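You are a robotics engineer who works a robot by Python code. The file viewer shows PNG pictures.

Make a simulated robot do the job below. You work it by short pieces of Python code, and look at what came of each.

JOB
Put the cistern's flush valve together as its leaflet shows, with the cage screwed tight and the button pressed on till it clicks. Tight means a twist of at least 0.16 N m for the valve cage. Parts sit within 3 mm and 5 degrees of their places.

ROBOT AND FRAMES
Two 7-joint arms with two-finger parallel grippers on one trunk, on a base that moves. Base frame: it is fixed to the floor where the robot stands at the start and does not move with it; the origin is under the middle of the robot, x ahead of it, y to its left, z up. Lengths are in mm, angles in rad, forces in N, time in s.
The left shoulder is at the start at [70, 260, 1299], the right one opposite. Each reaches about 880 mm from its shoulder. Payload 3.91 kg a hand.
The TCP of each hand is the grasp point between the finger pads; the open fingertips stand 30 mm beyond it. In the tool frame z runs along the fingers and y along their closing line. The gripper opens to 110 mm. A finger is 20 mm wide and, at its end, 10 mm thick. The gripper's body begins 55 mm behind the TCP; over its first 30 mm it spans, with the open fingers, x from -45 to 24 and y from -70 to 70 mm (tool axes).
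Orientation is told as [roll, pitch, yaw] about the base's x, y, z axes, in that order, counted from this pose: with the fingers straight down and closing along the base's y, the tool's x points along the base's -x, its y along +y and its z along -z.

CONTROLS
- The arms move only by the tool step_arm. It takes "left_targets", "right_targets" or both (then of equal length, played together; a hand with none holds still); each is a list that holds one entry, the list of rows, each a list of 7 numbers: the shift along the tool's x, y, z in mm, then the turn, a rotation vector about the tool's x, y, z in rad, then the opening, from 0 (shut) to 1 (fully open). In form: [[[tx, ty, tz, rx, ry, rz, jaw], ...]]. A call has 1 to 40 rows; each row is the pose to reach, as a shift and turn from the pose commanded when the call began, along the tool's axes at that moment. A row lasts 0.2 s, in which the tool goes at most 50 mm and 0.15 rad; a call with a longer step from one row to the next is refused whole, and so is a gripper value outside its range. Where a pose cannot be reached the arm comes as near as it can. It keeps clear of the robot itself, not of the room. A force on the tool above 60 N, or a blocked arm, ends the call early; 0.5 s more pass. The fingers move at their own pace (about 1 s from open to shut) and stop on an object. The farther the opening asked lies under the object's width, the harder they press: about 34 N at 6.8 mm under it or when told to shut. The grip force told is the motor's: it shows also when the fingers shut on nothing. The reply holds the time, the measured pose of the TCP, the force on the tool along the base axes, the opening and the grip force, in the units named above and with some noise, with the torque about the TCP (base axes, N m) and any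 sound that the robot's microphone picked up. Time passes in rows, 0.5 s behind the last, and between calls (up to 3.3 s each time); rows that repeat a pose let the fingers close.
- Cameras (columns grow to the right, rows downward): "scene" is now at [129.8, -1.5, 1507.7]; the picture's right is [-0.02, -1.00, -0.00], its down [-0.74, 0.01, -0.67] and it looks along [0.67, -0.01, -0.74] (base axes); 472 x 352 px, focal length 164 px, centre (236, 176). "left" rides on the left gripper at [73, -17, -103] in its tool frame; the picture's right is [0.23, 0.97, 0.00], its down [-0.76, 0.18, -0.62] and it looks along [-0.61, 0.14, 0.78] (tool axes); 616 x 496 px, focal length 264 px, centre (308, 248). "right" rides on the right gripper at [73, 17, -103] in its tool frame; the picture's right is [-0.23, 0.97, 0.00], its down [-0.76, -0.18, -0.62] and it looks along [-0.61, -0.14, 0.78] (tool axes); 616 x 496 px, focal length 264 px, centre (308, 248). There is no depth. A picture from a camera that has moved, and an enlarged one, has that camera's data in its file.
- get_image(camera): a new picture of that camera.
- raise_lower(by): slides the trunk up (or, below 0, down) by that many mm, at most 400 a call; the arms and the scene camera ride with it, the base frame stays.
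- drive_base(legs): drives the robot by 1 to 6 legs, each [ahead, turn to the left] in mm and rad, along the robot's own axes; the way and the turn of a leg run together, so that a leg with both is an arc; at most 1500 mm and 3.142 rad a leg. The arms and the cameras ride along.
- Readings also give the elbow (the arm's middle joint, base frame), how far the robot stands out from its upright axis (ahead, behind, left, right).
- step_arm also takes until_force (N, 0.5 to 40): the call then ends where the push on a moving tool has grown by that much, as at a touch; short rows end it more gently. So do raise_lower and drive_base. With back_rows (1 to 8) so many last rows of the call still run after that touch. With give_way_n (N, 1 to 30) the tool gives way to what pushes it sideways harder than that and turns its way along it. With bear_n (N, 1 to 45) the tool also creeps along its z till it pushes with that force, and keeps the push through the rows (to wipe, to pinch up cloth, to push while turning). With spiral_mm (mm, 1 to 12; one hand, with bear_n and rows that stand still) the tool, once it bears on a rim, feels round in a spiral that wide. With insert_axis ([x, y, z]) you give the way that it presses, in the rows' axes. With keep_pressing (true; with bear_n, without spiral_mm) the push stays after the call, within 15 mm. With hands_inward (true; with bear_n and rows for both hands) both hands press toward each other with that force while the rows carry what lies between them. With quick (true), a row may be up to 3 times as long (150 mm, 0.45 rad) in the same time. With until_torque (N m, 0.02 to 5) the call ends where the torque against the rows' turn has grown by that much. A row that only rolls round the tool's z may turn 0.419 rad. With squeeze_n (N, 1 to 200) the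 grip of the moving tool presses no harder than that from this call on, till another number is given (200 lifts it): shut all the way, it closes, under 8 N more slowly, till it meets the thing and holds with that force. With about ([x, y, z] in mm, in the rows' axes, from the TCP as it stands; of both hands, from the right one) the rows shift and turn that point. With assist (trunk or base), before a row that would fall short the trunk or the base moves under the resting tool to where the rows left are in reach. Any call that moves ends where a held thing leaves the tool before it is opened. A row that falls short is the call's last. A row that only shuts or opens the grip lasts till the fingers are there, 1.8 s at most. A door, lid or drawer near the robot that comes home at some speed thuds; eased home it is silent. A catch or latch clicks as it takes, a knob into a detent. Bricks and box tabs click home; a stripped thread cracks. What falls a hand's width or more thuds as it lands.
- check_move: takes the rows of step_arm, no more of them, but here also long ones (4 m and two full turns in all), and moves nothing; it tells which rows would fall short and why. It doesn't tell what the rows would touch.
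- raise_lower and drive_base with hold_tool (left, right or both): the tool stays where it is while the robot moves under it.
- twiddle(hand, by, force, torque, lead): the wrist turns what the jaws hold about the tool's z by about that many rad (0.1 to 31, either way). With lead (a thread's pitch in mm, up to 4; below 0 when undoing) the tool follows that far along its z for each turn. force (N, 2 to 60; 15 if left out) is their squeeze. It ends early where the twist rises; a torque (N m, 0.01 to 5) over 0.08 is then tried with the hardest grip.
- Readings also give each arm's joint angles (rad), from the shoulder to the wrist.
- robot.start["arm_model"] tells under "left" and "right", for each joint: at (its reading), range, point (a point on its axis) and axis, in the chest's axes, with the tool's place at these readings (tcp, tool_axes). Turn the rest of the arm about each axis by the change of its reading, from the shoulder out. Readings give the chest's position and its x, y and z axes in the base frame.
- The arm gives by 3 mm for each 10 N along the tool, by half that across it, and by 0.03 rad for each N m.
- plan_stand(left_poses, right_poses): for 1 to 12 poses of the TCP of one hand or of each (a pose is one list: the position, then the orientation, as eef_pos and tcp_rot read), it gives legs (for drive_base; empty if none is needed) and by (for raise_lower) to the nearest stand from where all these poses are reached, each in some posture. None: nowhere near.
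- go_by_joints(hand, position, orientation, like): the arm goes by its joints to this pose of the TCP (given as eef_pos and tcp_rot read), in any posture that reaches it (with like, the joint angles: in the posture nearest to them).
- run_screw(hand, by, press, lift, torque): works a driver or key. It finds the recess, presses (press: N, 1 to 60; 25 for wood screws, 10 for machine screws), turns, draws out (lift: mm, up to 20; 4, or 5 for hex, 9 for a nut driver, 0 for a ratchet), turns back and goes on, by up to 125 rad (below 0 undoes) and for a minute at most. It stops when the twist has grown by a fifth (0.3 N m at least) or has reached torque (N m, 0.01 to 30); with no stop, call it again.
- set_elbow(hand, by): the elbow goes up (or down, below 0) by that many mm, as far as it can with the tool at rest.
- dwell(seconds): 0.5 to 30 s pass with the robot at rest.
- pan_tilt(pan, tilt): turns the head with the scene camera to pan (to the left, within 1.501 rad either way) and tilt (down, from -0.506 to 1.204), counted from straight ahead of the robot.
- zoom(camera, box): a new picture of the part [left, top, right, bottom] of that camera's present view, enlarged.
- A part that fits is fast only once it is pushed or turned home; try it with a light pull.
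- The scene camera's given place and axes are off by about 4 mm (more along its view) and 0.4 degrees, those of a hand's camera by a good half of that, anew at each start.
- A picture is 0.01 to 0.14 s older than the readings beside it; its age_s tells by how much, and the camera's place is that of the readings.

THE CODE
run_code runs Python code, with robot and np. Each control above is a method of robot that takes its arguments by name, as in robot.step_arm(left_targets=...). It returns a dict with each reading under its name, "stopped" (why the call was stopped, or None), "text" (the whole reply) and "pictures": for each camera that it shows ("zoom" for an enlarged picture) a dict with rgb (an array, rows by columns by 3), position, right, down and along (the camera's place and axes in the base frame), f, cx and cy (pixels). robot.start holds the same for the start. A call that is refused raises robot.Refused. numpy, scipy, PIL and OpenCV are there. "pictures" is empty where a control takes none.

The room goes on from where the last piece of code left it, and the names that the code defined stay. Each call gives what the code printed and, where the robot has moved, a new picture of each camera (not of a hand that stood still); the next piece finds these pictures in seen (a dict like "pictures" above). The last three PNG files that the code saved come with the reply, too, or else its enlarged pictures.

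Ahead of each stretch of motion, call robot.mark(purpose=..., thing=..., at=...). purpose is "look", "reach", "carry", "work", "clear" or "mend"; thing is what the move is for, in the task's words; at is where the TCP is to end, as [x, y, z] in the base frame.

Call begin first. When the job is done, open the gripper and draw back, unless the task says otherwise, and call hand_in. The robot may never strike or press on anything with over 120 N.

Request:
begin()

```text
The code runs in /workdir/runs/start0.
t: 0.0
left_eef_pos: [373.6, 102.7, 1130.5]
left_tcp_rot: [-0.002, -0.001, 0.001]
left_wrist_force: [-0.7, -0.6, -0.3]
left_wrist_torque: [-0.02, 0.03, 0.02]
left_opening: 110.3
left_grasp_force: 0.0
left_joint angles: [2.187, 0.225, -1.963, 2.304, -0.997, 0.293, -2.667]
left_elbow: [380.6, 317.1, 1507.8]
right_eef_pos: [423.7, -310.6, 1144.3]
right_tcp_rot: [0.0, 0.0, 0.002]
right_wrist_force: [0.0, -0.1, 0.1]
right_wrist_torque: [0.0, 0.0, 0.02]
right_opening: 110.1
right_grasp_force: 0.1
right_joint angles: [-0.632, 2.548, 0.538, 2.246, -0.827, 0.358, 2.958]
right_elbow: [280.9, -458.5, 1544.8]
trunk travel left (down, up): [-809.0, 131.0]
robot x, y, heading: [1.7, -1.3, -0.004]
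stands out: [468.0, 284.0, 396.0, 538.0]
chest position: [-0.3, -0.5, 1299.4]
chest axes: [[1.0, 0.0, -0.0002], [0.0, 1.0, 0.0001], [0.0002, -0.0001, 1.0]]
head pan, tilt: [-0.016, 0.838]
at 0 s; pictures: scene, right, left
```

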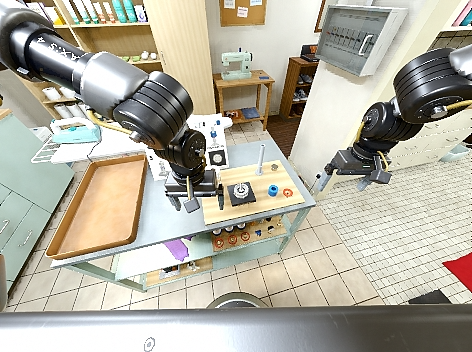

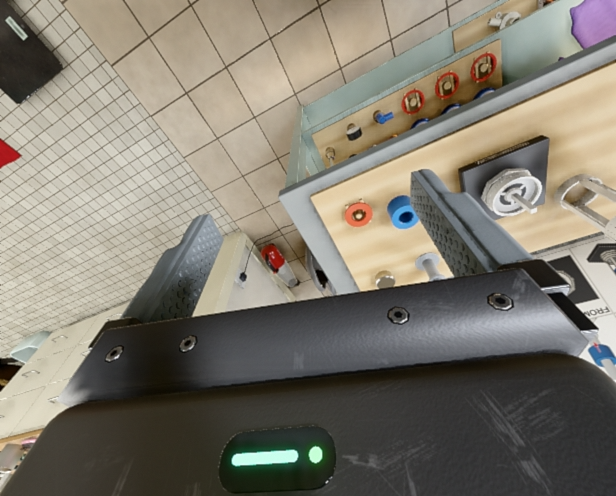

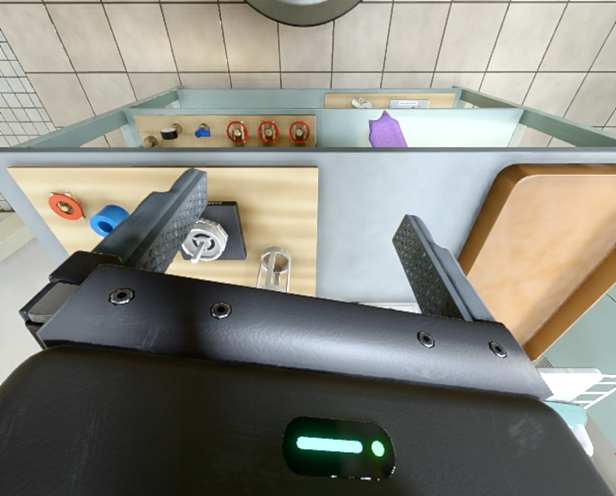

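```python
from PIL import Image
import json
print(robot.start.keys())
for k,v in robot.start['pictures'].items():
    print(k,{a:b for a,b in v.items() if a!='rgb'})
def save(p,name,s=1):
    im=Image.fromarray(np.asarray(p['rgb']).astype(np.uint8))
    if s!=1: im=im.resize((int(im.width*s),int(im.height*s)),Image.LANCZOS)
    im.save(name)
z1=robot.zoom(camera='scene',box=[200,135,310,225])
print(z1['text'])
print({a:b for a,b in z1['pictures']['zoom'].items() if a!='rgb'}, z1['pictures']['zoom']['rgb'].shape)
z2=robot.zoom(camera='scene',box=[140,105,240,185])
z3=robot.zoom(camera='right',box=[320,110,616,340])
print(robot.start['arm_model'])
```

```text
dict_keys(['stopped', 'text', 't', 'left_eef_pos', 'left_tcp_rot', 'left_wrist_force', 'left_wrist_torque', 'left_opening', 'left_grasp_force', 'left_joint angles', 'left_elbow', 'right_eef_pos', 'right_tcp_rot', 'right_wrist_force', 'right_wrist_torque', 'right_opening', 'right_grasp_force', 'right_joint angles', 'right_elbow', 'trunk travel left (down, up)', 'robot x, y, heading', 'stands out', 'chest position', 'chest axes', 'head pan, tilt', 'pictures', 'arm_model'])
scene {'position': array([ 1.2980e+02, -1.5000e+00,  1.5077e+03]), 'right': array([-1.620e-02, -9.999e-01, -1.000e-04]), 'down': array([-0.7434,  0.0121, -0.6688]), 'along': array([ 0.6687, -0.0108, -0.7435]), 'f': 163.5, 'cx': 236.0, 'cy': 176.0, 'age_s': 0.055}
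right {'position': array([ 350.3, -293.4, 1248.8]), 'right': array([2.264e-01, 9.740e-01, 9.000e-04]), 'down': array([ 0.7614, -0.1775,  0.6235]), 'along': array([ 0.6074, -0.1406, -0.7818]), 'f': 264.0, 'cx': 308.0, 'cy': 248.0, 'age_s': 0.035}
left {'position': array([ 300.3,   86. , 1234.4]), 'right': array([-0.2274,  0.9738, -0.0014]), 'down': array([0.7612, 0.1787, 0.6234]), 'along': array([ 0.6073,  0.1407, -0.7819]), 'f': 264.0, 'cx': 308.0, 'cy': 248.0, 'age_s': 0.053}
3.91 times; it has an f, cx and cy of its own
{'position': array([ 1.2980e+02, -1.5000e+00,  1.5077e+03]), 'right': array([-1.620e-02, -9.999e-01, -1.000e-04]), 'down': array([-0.7434,  0.0121, -0.6688]), 'along': array([ 0.6687, -0.0108, -0.7435]), 'f': 639.3, 'cx': 161.7, 'cy': 160.4, 'age_s': 0.055} (352, 472, 3)
{'left': {'at': [2.18672, 0.22567, -1.96332, 2.30453, -0.99623, 0.29269, -2.66651], 'range': [[-1.15192, 2.96706], [-0.40143, 2.56563], [-2.56563, 2.56563], [0.03491, 2.51327], [-1.46608, 1.46608], [-2.00713, 2.00713], [-3.00197, 3.00197]], 'point': [[69.8, 187.9, 0.1], [69.8, 260.3, 0.1], [160.1, 285.7, 64.0], [382.9, 317.0, 207.2], [352.9, 113.5, 95.4], [372.8, 103.3, 21.2], [372.9, 103.2, -33.8]], 'axis': [[0.0, -1.0, 0.0001], [-0.5778, 0.0001, 0.8162], [-0.7955, -0.2238, -0.5631], [0.464, 0.3728, -0.8036], [-0.8518, 0.4368, -0.2892], [0.4563, 0.8898, 0.0], [-0.0006, 0.0003, 1.0]], 'slides': [False, False, False, False, False, False, False], 'tcp': [372.9, 103.2, -168.8], 'tool_axes': [[-1.0, -0.0012, -0.0006], [-0.0012, 1.0, -0.0003], [0.0006, -0.0003, -1.0]]}, 'right': {'at': [-0.63163, 2.5487, 0.53791, 2.24589, -0.82746, 0.35762, 2.95868], 'range': [[-1.15192, 2.96706], [-0.40143, 2.56563], [-2.56563, 2.56563], [0.03491, 2.51327], [-1.46608, 1.46608], [-2.00713, 2.00713], [-3.00197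, 3.00197]], 'point': [[69.8, -187.7, 0.1], [69.8, -260.0, 0.1], [125.4, -323.4, 76.1], [281.8, -458.2, 244.9], [395.5, -305.5, 108.6], [422.2, -310.5, 36.0], [422.2, -310.5, -19.0]], 'axis': [[0.0, -1.0, 0.0001], [-0.8071, 0.0001, 0.5904], [0.4896, -0.5587, 0.6694], [-0.1303, 0.7123, 0.6897], [0.9211, -0.1706, 0.3501], [0.182, 0.9833, 0.0001], [0.0001, 0.0, -1.0]], 'slides': [False, False, False, False, False, False, False], 'tcp': [422.3, -310.5, -154.0], 'tool_axes': [[-1.0, 0.0002, -0.0001], [0.0002, 1.0, 0.0], [0.0001, 0.0, -1.0]]}}
at 0 s; pictures: 002_zoom.png, 003_zoom.png, 004_zoom.png
```

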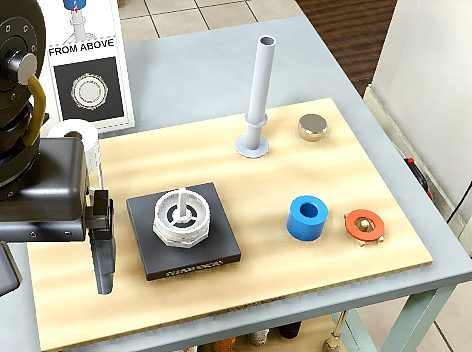

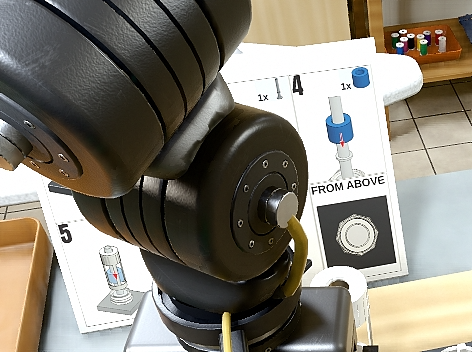

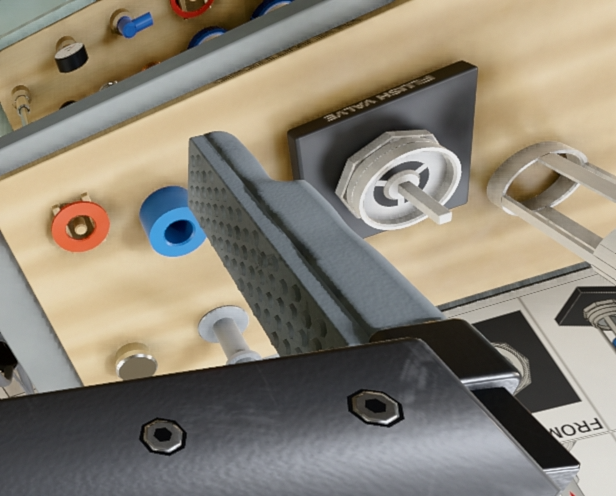

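```python
from scipy.spatial.transform import Rotation as Rot
def ray(p,u,v):
    d=np.array(p['along'])+np.array(p['right'])*(u-p['cx'])/p['f']+np.array(p['down'])*(v-p['cy'])/p['f']
    return np.array(p['position'],float),d/np.linalg.norm(d)
def tri(*obs):
    A=np.zeros((3,3));b=np.zeros(3);R=[]
    for p,u,v in obs:
        o,d=ray(p,u,v);M=np.eye(3)-np.outer(d,d);A+=M;b+=M@o;R.append((o,M))
    x=np.linalg.solve(A,b)
    return x.round(1),[round(float(np.linalg.norm(M@(x-o))),1) for o,M in R]
def onz(p,u,v,z):
    o,d=ray(p,u,v);return (o+d*(z-o[2])/d[2]).round(1)
def proj(p,x):
    d=np.array(x,float)-np.array(p['position']);a=d@np.array(p['along'])
    return np.array([p['cx']+p['f']*(d@np.array(p['right']))/a,p['cy']+p['f']*(d@np.array(p['down']))/a]).T
S1=z1['pictures']['zoom'];S2=z2['pictures']['zoom'];R1=z3['pictures']['zoom']
print('red',tri((S1,364,225),(R1,80,227)))
print('blue',tri((S1,309,209),(R1,177,232)))
print('pin top',tri((S1,182,190),(R1,444,217)))
print('button',tri((S1,313,123),(R1,136,366)))
print('plate corner fl',tri((S1,146,274),(R1,477,66)))
print('plate corner fr',tri((S1,241,255),(R1,295,137)))
print('tube foot',tri((S1,252,146),(R1,223,326)))
a=robot.zoom(camera='scene',box=[222,172,264,210])
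b=robot.zoom(camera='scene',box=[260,175,302,205])
c=robot.zoom(camera='left',box=[150,180,320,310])
```

```text
red (array([ 601.9, -262.7,  857.9]), [0.6, 0.6])
blue (array([ 609.4, -190.9,  881.4]), [0.1, 0.1])
pin top (array([601.6, -32.7, 931.8]), [0.4, 0.4])
button (array([ 772.5, -226.8,  866.4]), [1.5, 1.5])
plate corner fl (array([532.4,  10.6, 863.4]), [1.2, 1.2])
plate corner fr (array([ 556.2, -103. ,  864.6]), [1.3, 1.3])
tube foot (array([ 748.7, -139.4,  850.2]), [1.7, 1.7])
at 0 s; pictures: 005_zoom.png, 006_zoom.png, 007_zoom.png
```

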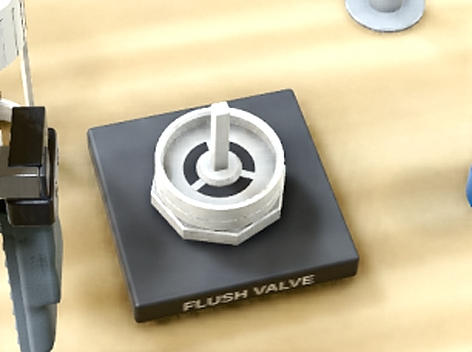

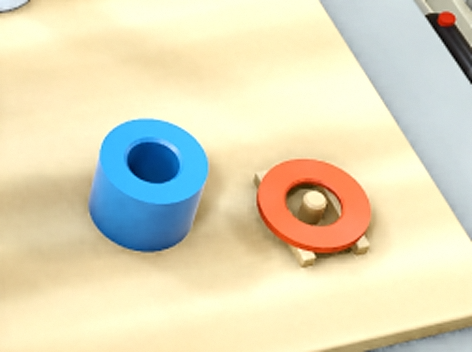

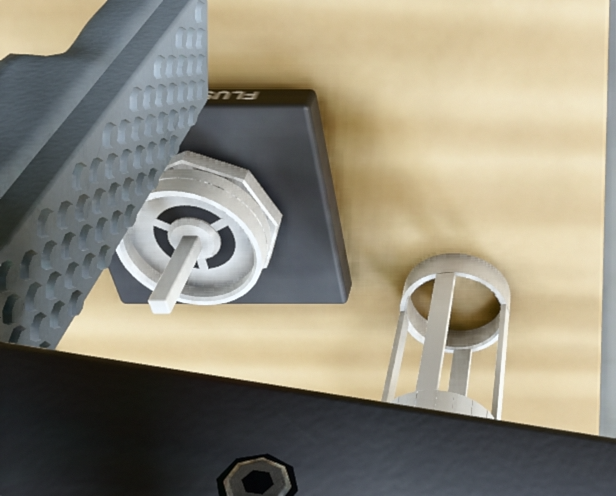

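```python
R0=np.diag([-1.,1.,-1.])
def Rof(rpy): return Rot.from_euler('xyz',rpy).as_matrix()@R0
def rpyof(R): return Rot.from_matrix(R@R0).as_euler('xyz')
last=dict(robot.start)
def show(r,h=None):
    global last
    last=r
    print('t',r.get('t'),'stopped:',r['stopped'])
    for hh in ([h] if h else ['left','right']):
        print(hh,[ (k,r.get(hh+'_'+k)) for k in ['eef_pos','tcp_rot','wrist_force','wrist_torque','opening','grasp_force','joint angles','elbow']])
robot.mark(purpose='look',thing='leaflet',at=[373,275,1130])
rows=[[0,y,0,0,0,0,1] for y in [20,55,95,135,160,172]]
r=robot.step_arm(left_targets=[rows]);print(r['text']);last=r
L1=robot.zoom(camera='scene',box=[135,108,235,183])['pictures']['zoom']
```

```text
t: 1.8
left_eef_pos: [371.3, 266.8, 1130.1]
left_tcp_rot: [-0.003, -0.001, 0.001]
left_wrist_force: [-0.1, 0.2, 0.2]
left_wrist_torque: [0.0, 0.03, 0.01]
left_opening: 110.3
left_grasp_force: 0.0
left_joint angles: [1.967, 0.778, -1.672, 2.475, -1.457, 0.314, -3.012]
left_elbow: [338.0, 505.9, 1410.4]
left hand out of reach, approached as far as the arm can: row 6 (row 6: joint 4, 5, 7 at its end (1 is at the shoulder); short by 8.0 mm and 0.0 rad)
right_eef_pos: [423.8, -310.7, 1144.1]
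right_tcp_rot: [0.0, 0.0, 0.002]
right_wrist_force: [-0.2, 0.6, -0.2]
right_wrist_torque: [-0.02, -0.03, -0.01]
right_opening: 110.1
right_grasp_force: 0.1
right_joint angles: [-0.632, 2.548, 0.538, 2.244, -0.827, 0.36, 2.958]
right_elbow: [280.9, -458.5, 1544.8]
left joints allow a turn about the tool's z of: [0.0, -5.934]
trunk travel left (down, up): [-809.0, 131.0]
robot x, y, heading: [1.7, -1.3, -0.004]
stands out: [468.0, 284.0, 572.0, 538.0]
chest position: [-0.4, -0.6, 1298.9]
chest axes: [[1.0, 0.0001, 0.0], [-0.0001, 1.0, 0.0002], [0.0, -0.0002, 1.0]]
head pan, tilt: [-0.016, 0.838]
at 2 s; pictures: scene, left, 009_zoom.png
```

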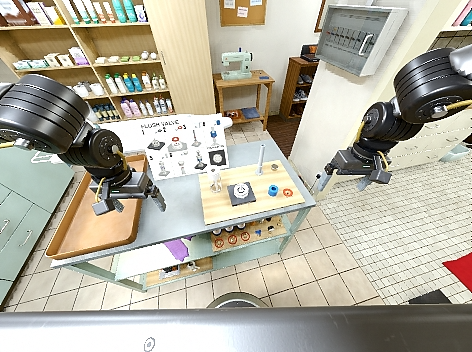

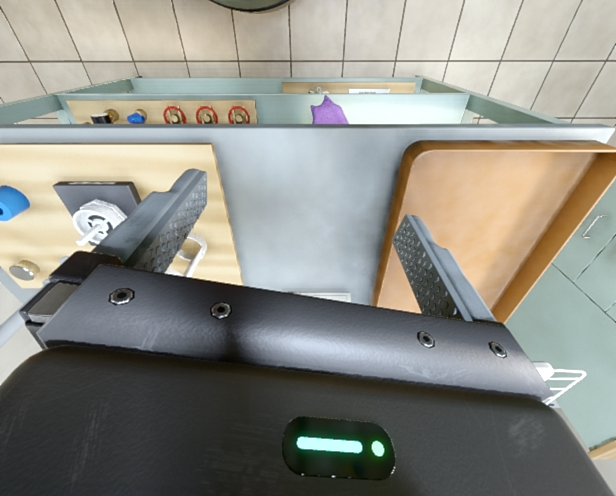

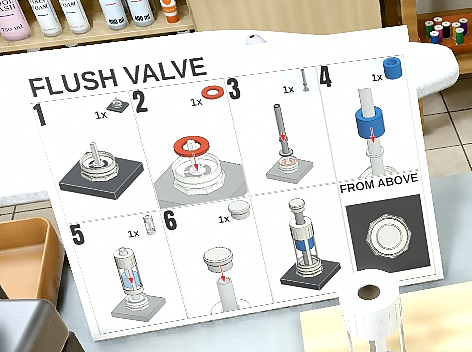

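```python
def Z(cam,box,name=None,s=2):
    p=robot.zoom(camera=cam,box=box)['pictures']['zoom']
    if name: save(p,name,s)
    return p
a=Z('scene',[140,120,190,157],'a.png')
b=Z('scene',[180,115,230,152],'b.png')
c=Z('scene',[148,143,218,183],'c.png')
```

```text
at 2 s; pictures: a.png, b.png, c.png
```

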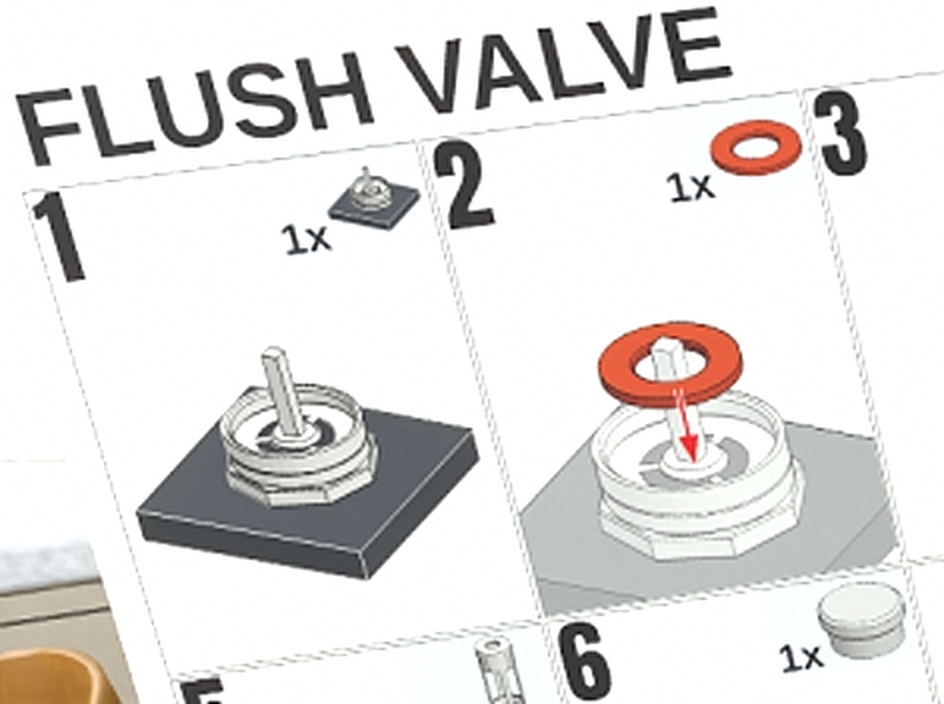

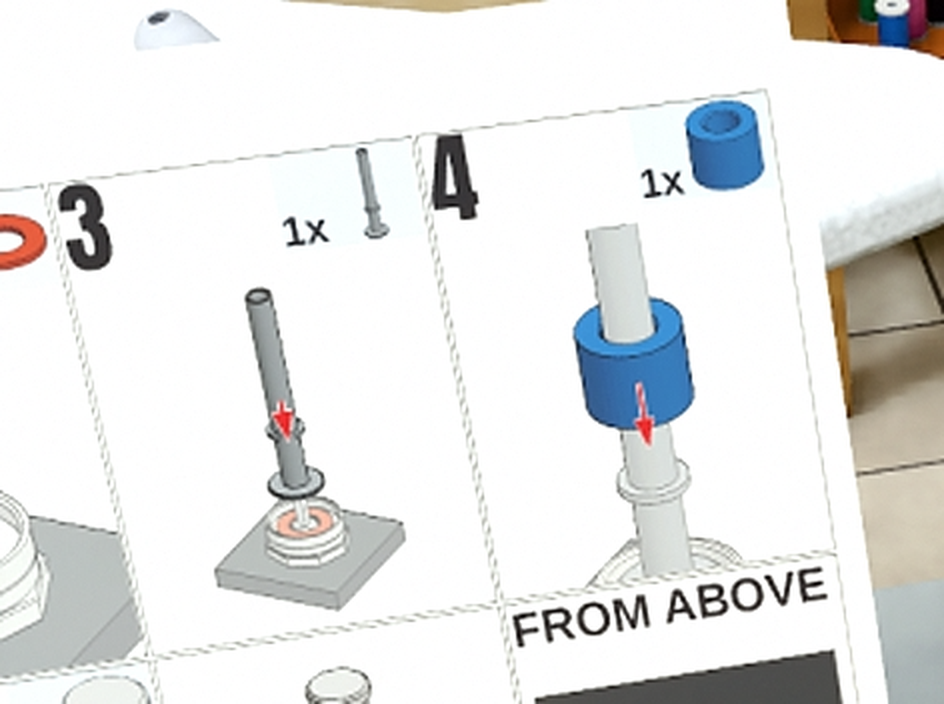

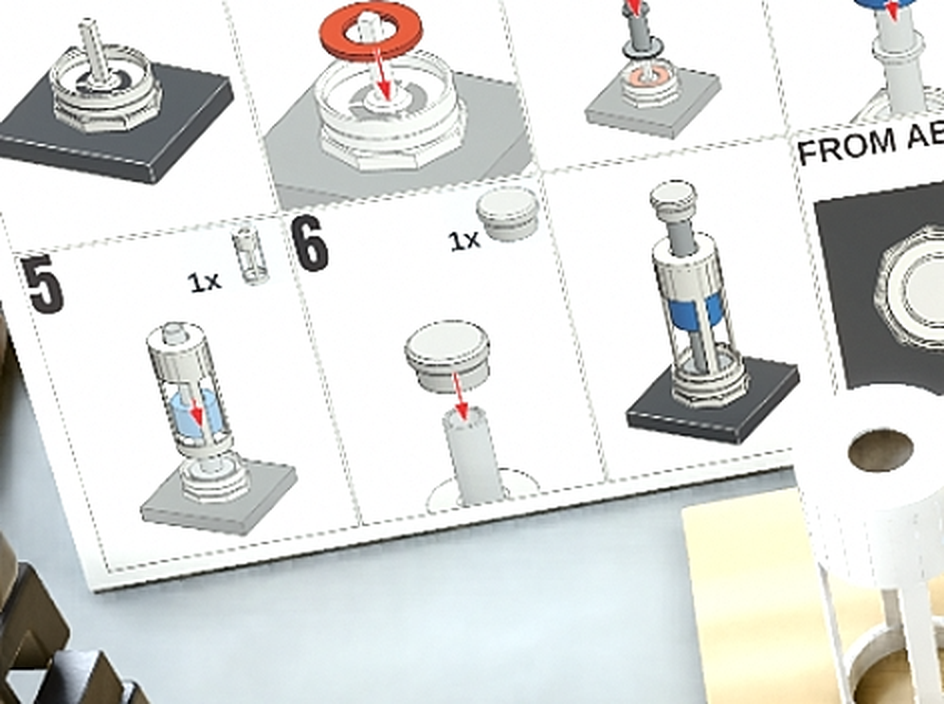

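```python
Sa=Z('scene',[200,160,262,210],'a.png')
Sb=Z('scene',[240,138,300,184],'b.png')
Sc=Z('scene',[255,172,303,208],'c.png')
for p in (Sa,Sb,Sc): print(p['f'],p['cx'],p['cy'],p['position'])
```

```text
1150.8 271.2 112.6 [ 1.2970e+02 -1.5000e+00  1.5073e+03]
1250.8 -24.2 290.8 [ 1.2970e+02 -1.5000e+00  1.5073e+03]
1598.3 -184.4 39.1 [ 1.2970e+02 -1.5000e+00  1.5073e+03]
at 2 s; pictures: a.png, b.png, c.png
```

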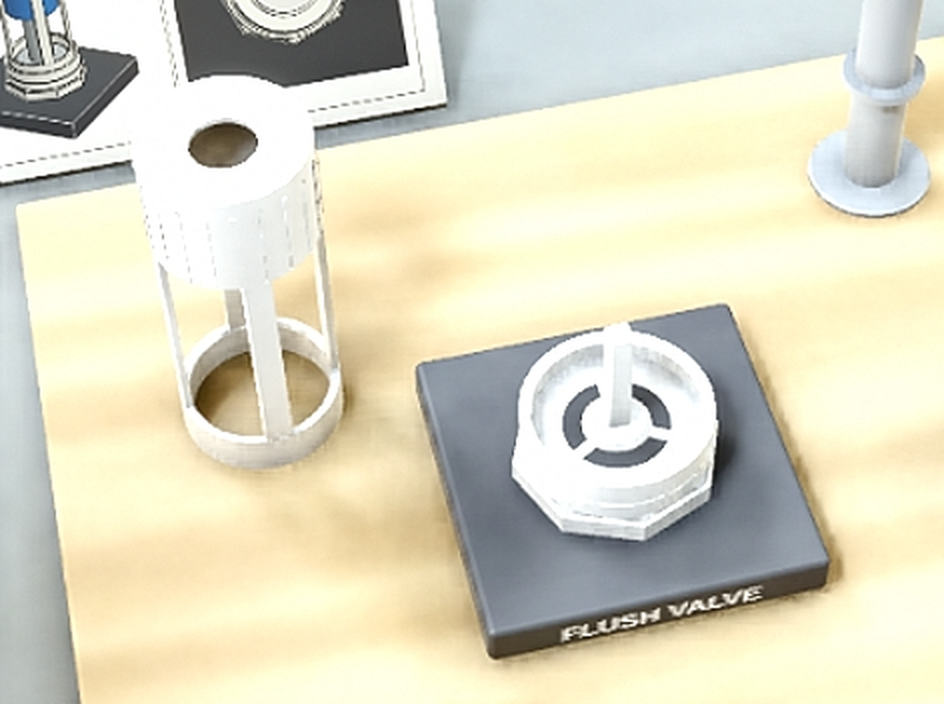

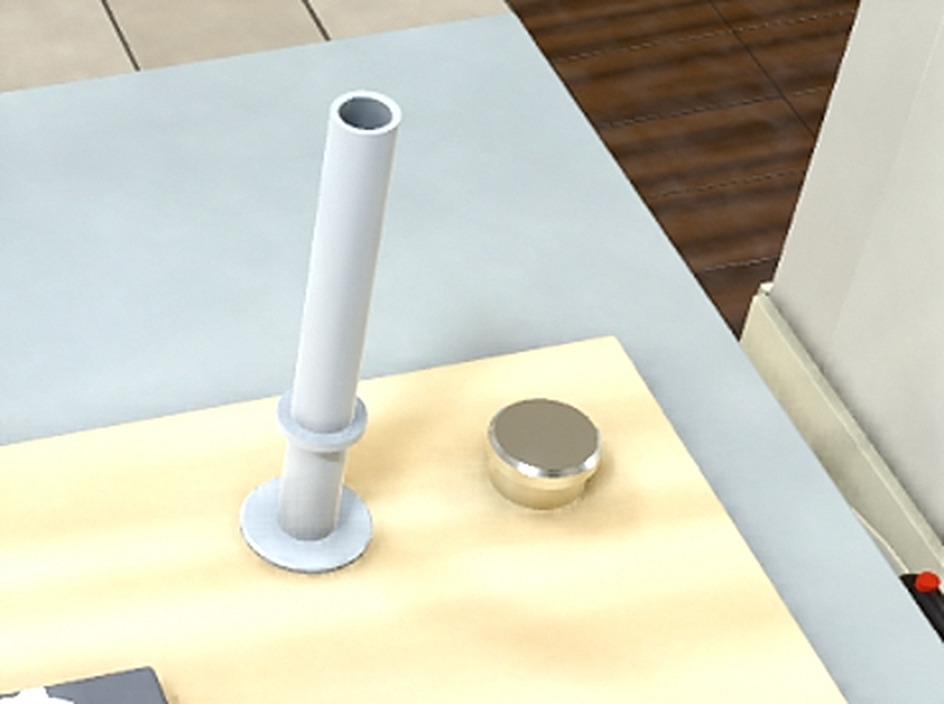

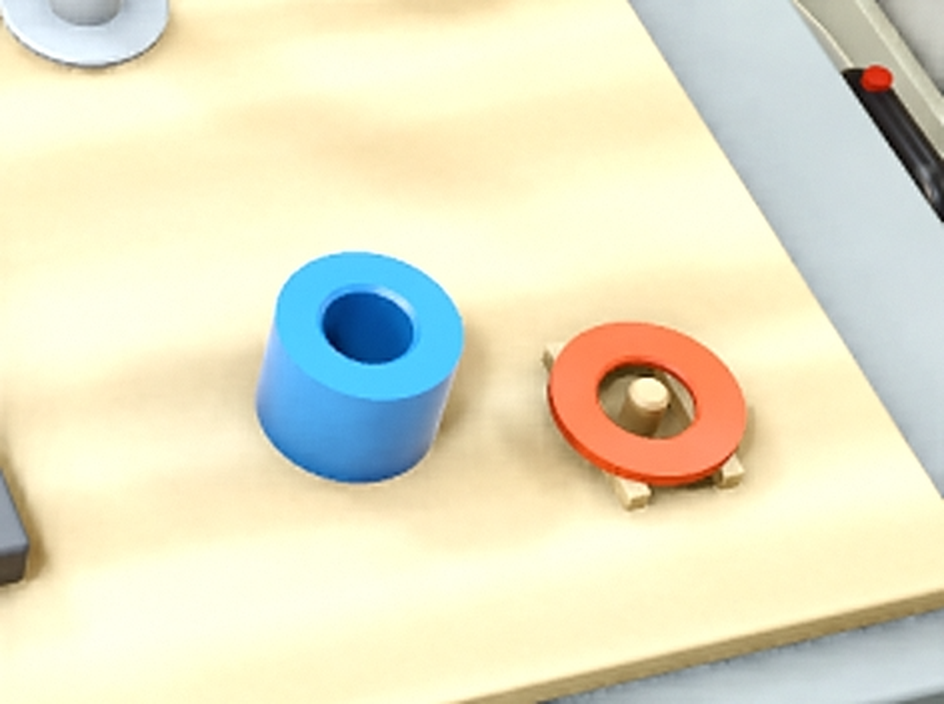

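```python
Ra=Z('right',[330,175,430,255],'a.png',1.5)
Rb=Z('right',[455,130,565,230],'b.png',1.5)
La=Z('left',[0,170,150,290],'c.png',1.5)
for p in (Ra,Rb,La): print(p['f'],p['cx'],p['cy'],p['position'])
```

```text
1626.4 -135.5 451.3 [ 350.4 -293.5 1248.6]
1309.5 -693.9 585.3 [ 350.4 -293.5 1248.6]
1084.2 1264.9 321.9 [ 299.   249.8 1232.8]
at 2 s; pictures: a.png, b.png, c.png
```

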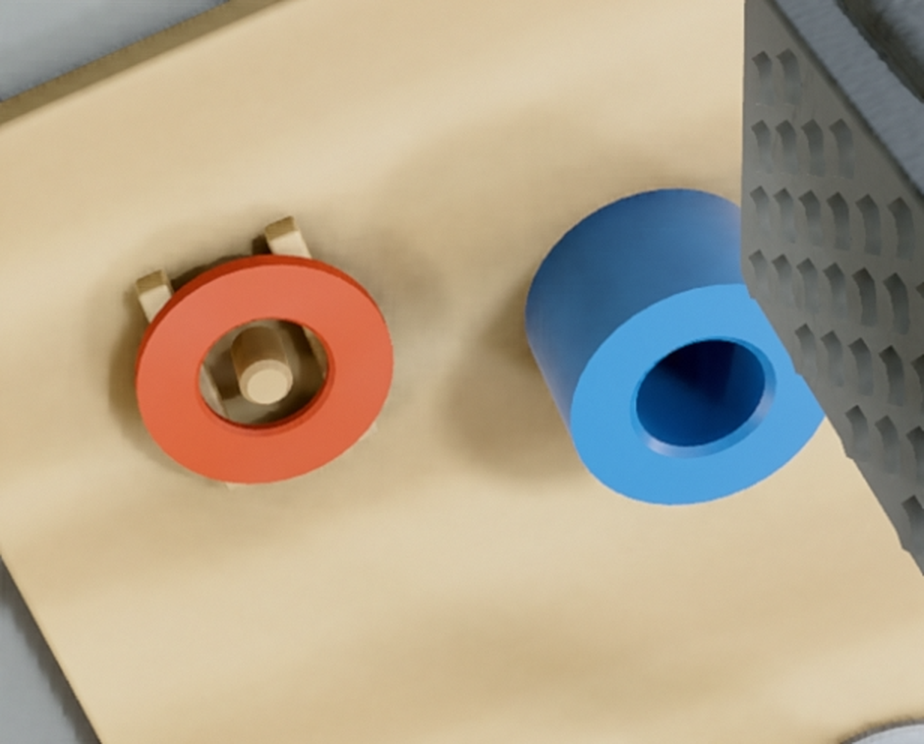

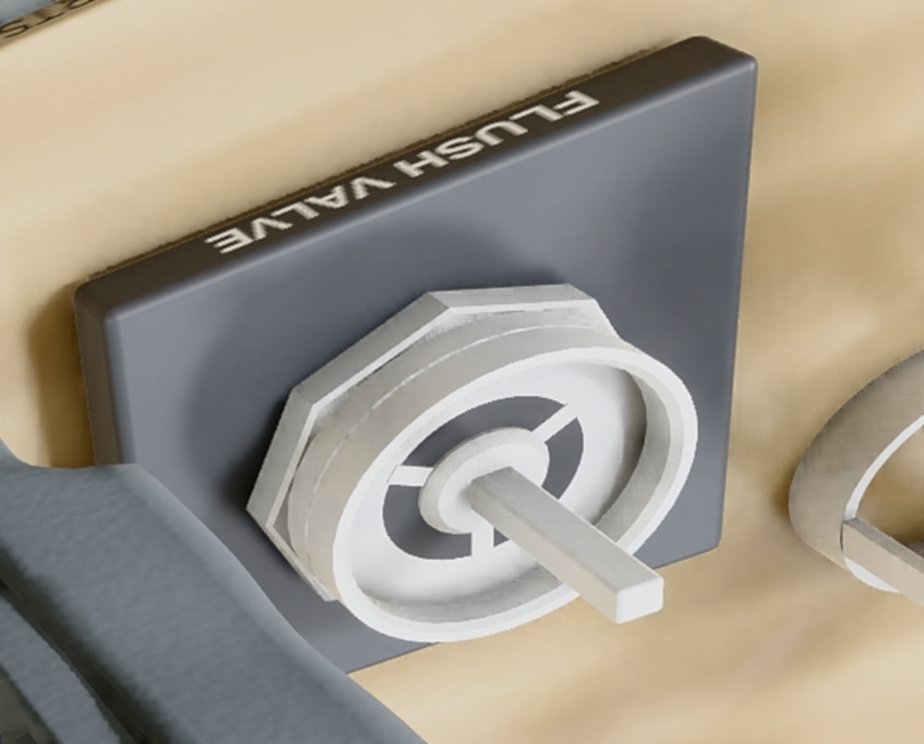

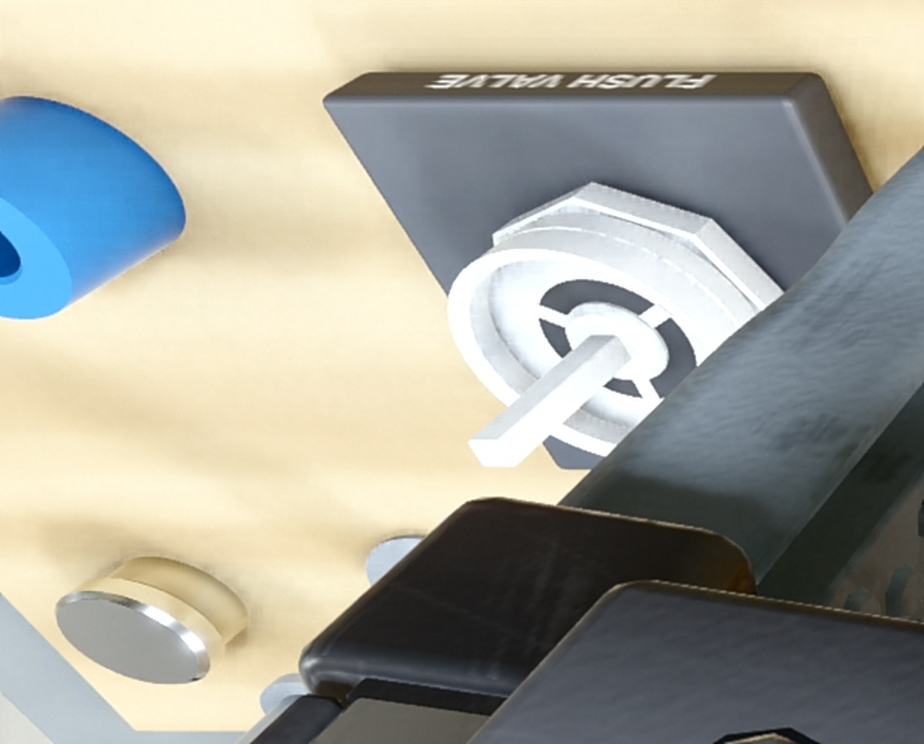

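```python
from scipy.optimize import least_squares
def onzf(p,u,v,z):
    o,d=ray(p,u,v);return (o+d*(z-o[2])/d[2])
def fitc(views,z=None,xy=None,z0=870):
    p,s,pts=views[0]
    c=np.mean([onzf(p,u/s,v/s,z or z0) for u,v in pts],0)
    def un(q):
        q=list(q)
        return (xy[0] if xy is not None else q[0],xy[1] if xy is not None else q[1],z if z is not None else q[2],q[3])
    def res(q):
        x,y,zz,r=un(q)
        return [np.hypot(*(onzf(p,u/s,v/s,zz)[:2]-[x,y]))-r for p,s,pts in views for u,v in pts]
    o=least_squares(res,[c[0],c[1],z or z0,20])
    return np.round(un(o.x),1),round(float(np.sqrt(np.mean(o.fun**2))),2)
print('pin top',tri((Sa,618/2,329/2),(Rb,640/1.5,600/1.5),(La,495/1.5,453/1.5)))
print('pin top RL',tri((Rb,640/1.5,600/1.5),(La,495/1.5,453/1.5)))
print('pin corners',[onz(Rb,u/1.5,v/1.5,932) for u,v in [(617,593),(663,577),(662,608),(617,623)]])
rimS=(Sa,2,[(517,405),(617,328),(717,415),(622,488),(548,350),(690,353),(545,463)])
rimR=(Rb,1.5,[(333,560),(440,641),(697,430),(590,346),(450,392),(370,470),(580,596),(660,520)])
rimL=(La,1.5,[(447,310),(530,247),(620,266),(480,388),(590,455)])
print('rim outer',fitc([rimS,rimR,rimL]))
for v in (rimS,rimR,rimL): print(fitc([v],z=890))
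print('rim inner',fitc([(Rb,1.5,[(348,555),(445,626),(680,435),(585,361),(460,402),(570,584)])],z=890))
print('hub',tri((Sa,617/2,423/2),(Rb,490/1.5,487/1.5),(La,612/1.5,350/1.5)))
redS=(Sc,2,[(550,385),(625,322),(746,415),(670,477),(580,445),(710,352)])
redR=(Ra,1.5,[(137,385),(280,264),(393,360),(250,483),(170,305),(355,440)])
print('red',fitc([redS,redR]))
print('red in',fitc([(Sc,2,[(597,392),(637,358),(698,404),(657,437)]),(Ra,1.5,[(197,380),(272,317),(334,368),(258,433)])]))
bluS=(Sc,2,[(275,315),(355,252),(463,335),(385,400),(305,372),(435,282)])
bluR=(Ra,1.5,[(570,420),(670,504),(735,284),(615,330),(800,450),(595,478)])
print('blue top',fitc([bluS,bluR]))
print('blue in',fitc([(Sc,2,[(324,328),(365,292),(413,332),(372,364)]),(Ra,1.5,[(637,403),(715,339),(765,380),(688,446)])]))
print('blue bot',fitc([(Sc,2,[(257,410),(290,458),(360,482),(420,458)]),(Ra,1.5,[(526,310),(570,232),(675,188),(735,204)])]))
butS=(Sb,2,[(494,432),(540,399),(597,438),(550,471)])
butL=(La,1.5,[(56,617),(95,599),(195,665),(160,682),(165,625),(90,662)])
print('button top',fitc([butS,butL]))
print('tube foot',fitc([(Sb,2,[(240,520),(310,570),(372,527),(265,484),(265,557),(355,557)])],z=850))
print('cage foot',fitc([(Sa,2,[(184,415),(210,453),(262,469),(320,448),(343,405)])],z=846))
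print('plate',tri((Sa,490/2,636/2),(Rb,755/1.5,66/1.5),(La,792/1.5,98/1.5)),tri((Sa,828/2,562/2),(Rb,113/1.5,318/1.5),(La,325/1.5,98/1.5)))
print('plate bot',tri((Sa,493/2,659/2),(Rb,703/1.5,36/1.5),(La,818/1.5,73/1.5)),tri((Sa,826/2,586/2),(Rb,76/1.5,288/1.5),(La,366/1.5,72/1.5)))
```

```text
pin top (array([609. , -28.5, 923. ]), [5.4, 3.2, 3.6])
pin top RL (array([609.1, -24.7, 922.6]), [1.0, 1.0])
pin corners [array([600.3, -36.4, 932. ]), array([598.6, -29.2, 932. ]), array([605.7, -27.4, 932. ]), array([607.4, -34.6, 932. ])]
rim outer (array([607. , -28.4, 885.7,  33.4]), 3.39)
(array([602.8, -34.3, 890. ,  33.8]), 0.2)
(array([605.3, -29.3, 890. ,  33.1]), 0.31)
(array([602.7, -18.7, 890. ,  34.4]), 0.54)
rim inner (array([604.9, -29.6, 890. ,  29.8]), 0.3)
hub (array([608.5, -28.8, 876.5]), [6.2, 3.5, 3.7])
red (array([ 601.6, -262.7,  859.7,   23.8]), 0.76)
red in (array([ 600.9, -262.7,  860.8,   12.4]), 0.66)
blue top (array([ 608.5, -190. ,  882.8,   22.9]), 0.85)
blue in (array([ 608. , -190.2,  881.9,   11.1]), 0.8)
blue bot (array([ 607.9, -190.1,  847.9,   22.1]), 0.83)
button top (array([ 797.4, -234.8,  845.5,   19.4]), 1.1)
tube foot (array([ 747.8, -139.4,  850. ,   23.5]), 0.18)
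cage foot (array([639.4,  90.7, 846. ,  28.6]), 0.38)
plate (array([538.3,  15.4, 852.7]), [6.3, 4.2, 3.9]) (array([564.4, -98.8, 853.2]), [6.2, 3.9, 3.6])
plate bot (array([537.4,  14.8, 838.9]), [6.4, 3.7, 3.9]) (array([564.4, -99.6, 837.9]), [6.1, 3.6, 3.6])
at 2 s; pictures: none, as the robot has not moved
```

```python
def onaxis(p,u,v,xy):
    o,d=ray(p,u,v);t=((np.array(xy)-o[:2])@d[:2])/(d[:2]@d[:2]);return (o+t*d).round(1)
print('tube top',onaxis(Sb,366/2,112/2,[747.8,-139.4]))
zt=onaxis(Sb,366/2,112/2,[747.8,-139.4])[2]
print(fitc([(Sb,2,[(330,110),(364,90),(402,115),(368,137)])],z=zt),fitc([(Sb,2,[(338,111),(364,96),(393,114),(367,130)])],z=zt))
print('collar',fitc([(Sb,2,[(278,412),(322,443),(367,417),(292,392),(355,397)])],xy=[747.8,-139.4],z0=900))
zc=onaxis(Sa,223/2,143/2,[639.4,90.7]);print('cage top',zc)
print(fitc([(Sa,2,[(187,145),(224,119),(259,141),(222,167)])],z=zc[2]),fitc([(Sa,2,[(133,150),(228,74),(314,135),(225,210)])],z=zc[2]))
print('cage cap bottom',fitc([(Sa,2,[(160,262),(200,285),(240,288),(300,266),(323,232)])],xy=[639.4,90.7],z0=950))
print('cage ring top',fitc([(Sa,2,[(183,395),(210,435),(260,445),(320,420),(340,380),(280,318)])],xy=[639.4,90.7],z0=860))
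print('cage ring in',fitc([(Sa,2,[(190,390),(215,427),(255,437),(310,417),(332,380),(285,326)])],xy=[639.4,90.7],z0=860))
print('button',fitc([butS],z=866),fitc([(Sb,2,[(492,480),(510,500),(545,508),(580,492)])],z=846))
print('rails',[onz(Ra,u/1.5,v/1.5,856) for u,v in [(153,288),(235,486),(284,235),(372,428)]])
print('floor',fitc([(Rb,1.5,[(360,592),(420,607),(500,590),(600,520),(645,430),(630,380)])],xy=[605.3,-29.3],z0=880))
print('hole',fitc([(Rb,1.5,[(382,515),(440,560),(583,435),(525,396),(440,424)])],xy=[605.3,-29.3],z0=880))
print('hub top',fitc([(Rb,1.5,[(437,508),(462,531),(548,465),(515,443),(470,459)])],xy=[605.3,-29.3],z0=880))
print('hub bot',fitc([(Rb,1.5,[(419,500),(440,458),(505,427),(535,437)])],xy=[605.3,-29.3],z0=880))
print('pin',onaxis(Rb,640/1.5,600/1.5,[605.3,-29.3]))
def pose(h,r=None):
    r=r or last
    return np.array(r[h+'_eef_pos'],float),Rof(r[h+'_tcp_rot'])
def relrow(p0,Ra_,p,Rb_,jaw):
    return list(map(float,Ra_.T@(np.array(p)-p0)))+list(map(float,Rot.from_matrix(Ra_.T@Rb_).as_rotvec()))+[float(jaw)]
def chk(h,wps):
    p0,Rr=pose(h)
    r=robot.check_move(**{h+'_targets':[[relrow(p0,Rr,p,Rof(o) if np.ndim(o)==1 else o,1) for p,o in wps]]})
    print(r['text'])
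chk('right',[([602,-260,980],[0,0,.2]),([602,-260,885],[0,0,.2]),([602,-260,990],[0,0,.2]),([605,-29,990],[0,0,.2]),([605,-29,920],[0,0,.2]),([605,-29,1000],[0,0,.2]),([748,-139,1090],[0,0,.2]),([748,-139,1030],[0,0,.2]),([605,-29,1150],[0,0,.2])])
```

```text
tube top [ 748.  -138.6 1033.1]
(array([ 747.4, -138.5, 1033.1,   11.3]), 0.35) (array([ 747.6, -138.4, 1033.1,    8.4]), 0.03)
collar (array([ 747.8, -139.4,  904.5,   14.8]), 0.39)
cage top [639.2  91.7 981.8]
(array([639.3,  91.7, 981.8,  11. ]), 0.38) (array([640.4,  91.6, 981.8,  29.4]), 0.76)
cage cap bottom (array([639.4,  90.7, 944.4,  29.2]), 0.28)
cage ring top (array([639.4,  90.7, 860.1,  28.6]), 0.43)
cage ring in (array([639.4,  90.7, 860.4,  25.4]), 0.19)
button (array([ 775.1, -228.1,  866. ,   18.6]), 0.04) (array([ 774.1, -228. ,  846. ,   17. ]), 0.16)
rails [array([ 581.6, -280. ,  856. ]), array([ 628.5, -270.5,  856. ]), array([ 576.2, -255.6,  856. ]), array([ 621.2, -243.6,  856. ])]
floor (array([605.3, -29.3, 881.9,  29.1]), 0.43)
hole (array([605.3, -29.3, 880.2,  18.7]), 0.26)
hub top (array([605.3, -29.3, 884. ,  10.1]), 0.19)
hub bot (array([605.3, -29.3, 879.6,  11.4]), 0.1)
pin [605.3 -29.3 929. ]
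right hand would fall short: row 1, 2, 3, 4, 5, 6, 7, 8, 9 (row 1: joint 1, 2 at its end (1 is at the shoulder); short by 106.0 mm and 0.087 rad; another posture of the arm reaches the last pose; with assist the robot looks for a place from which the rows are in reach)
at 2 s; pictures: scene
```

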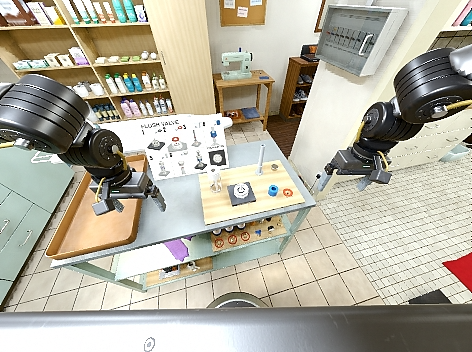

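```python
AM=robot.start['arm_model']
CH=np.array([-0.4,-0.6,1298.9])
def fk(h,q,ch=None,all=False):
    m=AM[h];ch=CH if ch is None else ch
    Rm=np.eye(3);t=np.zeros(3);pts=[]
    for i in range(7):
        a=np.array(m['axis'][i]);a=a/np.linalg.norm(a);c=np.array(m['point'][i])
        pts.append(Rm@c+t+ch)
        Ri=Rot.from_rotvec(a*(q[i]-m['at'][i])).as_matrix()
        t=t+Rm@(c-Ri@c);Rm=Rm@Ri
    p=Rm@np.array(m['tcp'])+t+ch;Rt=Rm@np.array(m['tool_axes']).T
    return (p,Rt,pts) if all else (p,Rt)
print(fk('left',last['left_joint angles']),last['left_eef_pos'])
def ik(h,p,Rt,q0,ch=None,w=0.3,qn=None):
    rg=np.array(AM[h]['range']);mid=rg.mean(1);half=(rg[:,1]-rg[:,0])/2
    def res(q):
        pp,RR=fk(h,q,ch)
        reg=w*((q-mid)/half)**3 if qn is None else w*(q-qn)
        return np.r_[pp-p,300*Rot.from_matrix(RR@Rt.T).as_rotvec(),reg]
    o=least_squares(res,np.clip(q0,rg[:,0]+1e-3,rg[:,1]-1e-3),bounds=(rg[:,0],rg[:,1]),max_nfev=60)
    return o.x,np.linalg.norm(o.fun[:6])
rng=np.random.default_rng(0)
def iks(h,p,Rt,n=12,ch=None):
    rg=np.array(AM[h]['range']);out=[]
    for i in range(n):
        q,e=ik(h,np.array(p,float),Rt,rng.uniform(rg[:,0],rg[:,1]),ch,w=5)
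        if e<1 and not any(np.abs(q-o).max()<.4 for o in out): out.append(q)
    for q in out: print('  ',q.round(2),'margin',np.minimum(q-rg[:,0],rg[:,1]-q).min().round(2),'elbow',fk(h,q,ch,True)[2][3].round())
    return out
import time;t0=time.time()
for nm,p,o in [('seal',[602,-260,885],[0,0,.2]),('seal flipped',[602,-260,885],[0,0,.2-np.pi]),('button',[775,-228,885],[0,0,-1.5]),('cage',[639,95,980],[0,0,-1.5])]:
    print(nm);iks('right',p,Rof(o))
print(time.time()-t0)
```

```text
(array([ 370.28130579,  266.41638694, 1129.4530945 ]), array([[-1.00000072e+00,  3.93558877e-04, -4.49950263e-04],
       [ 3.94150425e-04,  1.00000027e+00, -9.16265556e-04],
       [ 4.49229574e-04, -9.15723155e-04, -9.99999704e-01]])) [371.3, 266.8, 1130.1]
seal
   [ 1.45  0.4  -1.94  1.17 -1.15  0.06  2.17] margin 0.32 elbow [ 425. -383. 1246.]
   [ 1.49 -0.39  2.03  1.19  1.08  0.11 -2.61] margin 0.01 elbow [ 427. -141. 1257.]
   [ 0.58  0.04 -0.13  1.34  0.3  -1.93 -0.39] margin 0.08 elbow [ 303. -271. 1000.]
seal flipped
   [ 1.48  0.4  -2.    1.18 -1.11  0.09 -0.95] margin 0.36 elbow [ 427. -381. 1253.]
   [ 1.56 -0.36  2.22  1.23  0.95  0.2   0.43] margin 0.04 elbow [ 432. -151. 1278.]
   [ 0.64  0.1  -0.35  1.26  0.8  -1.96  2.41] margin 0.05 elbow [ 317. -286. 1012.]
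button
cage
1.5058104991912842
at 2 s; pictures: none, as the robot has not moved
```

```python
def Rty(yaw,tilt=0.):
    # tilt>0: camera side of the hand goes up
    return Rot.from_euler('z',yaw).as_matrix()@R0@Rot.from_rotvec([0,tilt,0]).as_matrix()
print(Rty(-np.pi/2,.7).round(2))
sc=seen['scene']
print('edge',onz(sc,52,265,835),onz(sc,315,203,835))
P=[('seal',[602,-260,887],Rty(.2)),('seal2',[605,-29,920],Rty(-.3)),('tube',[748,-137,1030],Rty(-.6)),('tube2',[605,-29,1140],Rty(-.6)),
('float',[608,-200,890],Rty(-1.8,.75)),('float2',[605,-42,1130],Rty(-1.8,.75)),('float3',[605,-42,983],Rty(-1.8,.75)),('cage',[640,95,990],Rty(-.5)),('cage2',[605,-29,1235],Rty(-.5)),('cage3',[605,-29,1028],Rty(-.5)),('button',[775,-226,880],Rty(-.5))]
rg=np.array(AM['right']['range'])
for dx in (80,110,130):
  for dz in (0,-60,-120):
    ch=CH+[dx,0,dz];q=np.array([1.45,.4,-1.94,1.17,-1.15,.06,2.17]);s=''
    for nm,p,Rt in P:
        q,e=ik('right',np.array(p,float),Rt,q,ch,w=5)
        mg=np.minimum(q-rg[:,0],rg[:,1]-q)
        s+=f' {nm}:{e:.0f}/{mg.min():.2f}(j{mg.argmin()+1})'
    print(dx,dz,s)
print(robot.plan_stand(right_poses=[list(map(float,p))+list(map(float,rpyof(Rt))) for nm,p,Rt in P])['text'])
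```

```text
[[-0.    1.   -0.  ]
 [ 0.76  0.    0.64]
 [ 0.64  0.   -0.76]]
edge [301.2 679.2 835. ] [ 553.4 -388.7  835. ]
80 0  seal:0/0.33(j5) seal2:15/0.00(j5) tube:0/0.08(j7) tube2:84/0.00(j5) float:98/0.00(j5) float2:166/0.00(j4) float3:137/0.00(j7) cage:34/0.00(j2) cage2:123/0.00(j4) cage3:90/0.00(j5) button:0/0.44(j2)
80 -60  seal:0/0.32(j5) seal2:33/0.00(j5) tube:0/0.04(j7) tube2:74/0.00(j5) float:122/0.00(j4) float2:171/0.00(j4) float3:151/0.00(j5) cage:52/0.00(j2) cage2:126/0.00(j4) cage3:97/0.00(j5) button:0/0.38(j6)
80 -120  seal:0/0.31(j5) seal2:44/0.00(j5) tube:0/0.04(j7) tube2:58/0.00(j5) float:147/0.00(j4) float2:171/0.00(j4) float3:162/0.00(j7) cage:58/0.00(j4) cage2:122/0.00(j4) cage3:107/0.00(j5) button:1/0.16(j5)
110 0  seal:0/0.33(j5) seal2:36/0.00(j5) tube:0/0.00(j7) tube2:106/0.00(j5) float:119/0.00(j4) float2:190/0.00(j7) float3:159/0.00(j4) cage:56/0.00(j2) cage2:149/0.00(j4) cage3:113/0.00(j5) button:0/0.37(j6)
110 -60  seal:0/0.32(j5) seal2:55/0.00(j5) tube:5/0.00(j5) tube2:94/0.00(j5) float:144/0.00(j4) float2:197/0.00(j4) float3:174/0.00(j5) cage:73/0.00(j2) cage2:153/0.00(j4) cage3:121/0.00(j5) button:0/0.10(j6)
110 -120  seal:0/0.31(j5) seal2:66/0.00(j5) tube:4/0.00(j5) tube2:76/0.00(j5) float:168/0.00(j4) float2:260/0.00(j5) float3:186/0.00(j4) cage:81/0.00(j4) cage2:149/0.00(j4) cage3:133/0.00(j5) button:13/0.00(j6)
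130 0  seal:0/0.33(j5) seal2:49/0.00(j5) tube:15/0.00(j5) tube2:120/0.00(j5) float:133/0.00(j4) float2:206/0.00(j4) float3:174/0.00(j5) cage:72/0.00(j2) cage2:167/0.00(j4) cage3:127/0.00(j5) button:0/0.21(j6)
130 -60  seal:0/0.32(j5) seal2:69/0.00(j5) tube:20/0.00(j7) tube2:108/0.00(j5) float:159/0.00(j4) float2:213/0.00(j4) float3:190/0.00(j4) cage:89/0.00(j2) cage2:170/0.00(j4) cage3:137/0.00(j5) button:8/0.00(j5)
130 -120  seal:0/0.29(j7) seal2:80/0.00(j5) tube:18/0.00(j5) tube2:89/0.00(j5) float:182/0.00(j4) float2:270/0.00(j5) float3:202/0.00(j4) cage:98/0.00(j4) cage2:167/0.00(j4) cage3:150/0.00(j4) button:31/0.00(j5)
legs: [[0.0, 0.785], [106.1, 0.0], [0.0, -0.262]]
by: -200.0
at 2 s; pictures: scene
```

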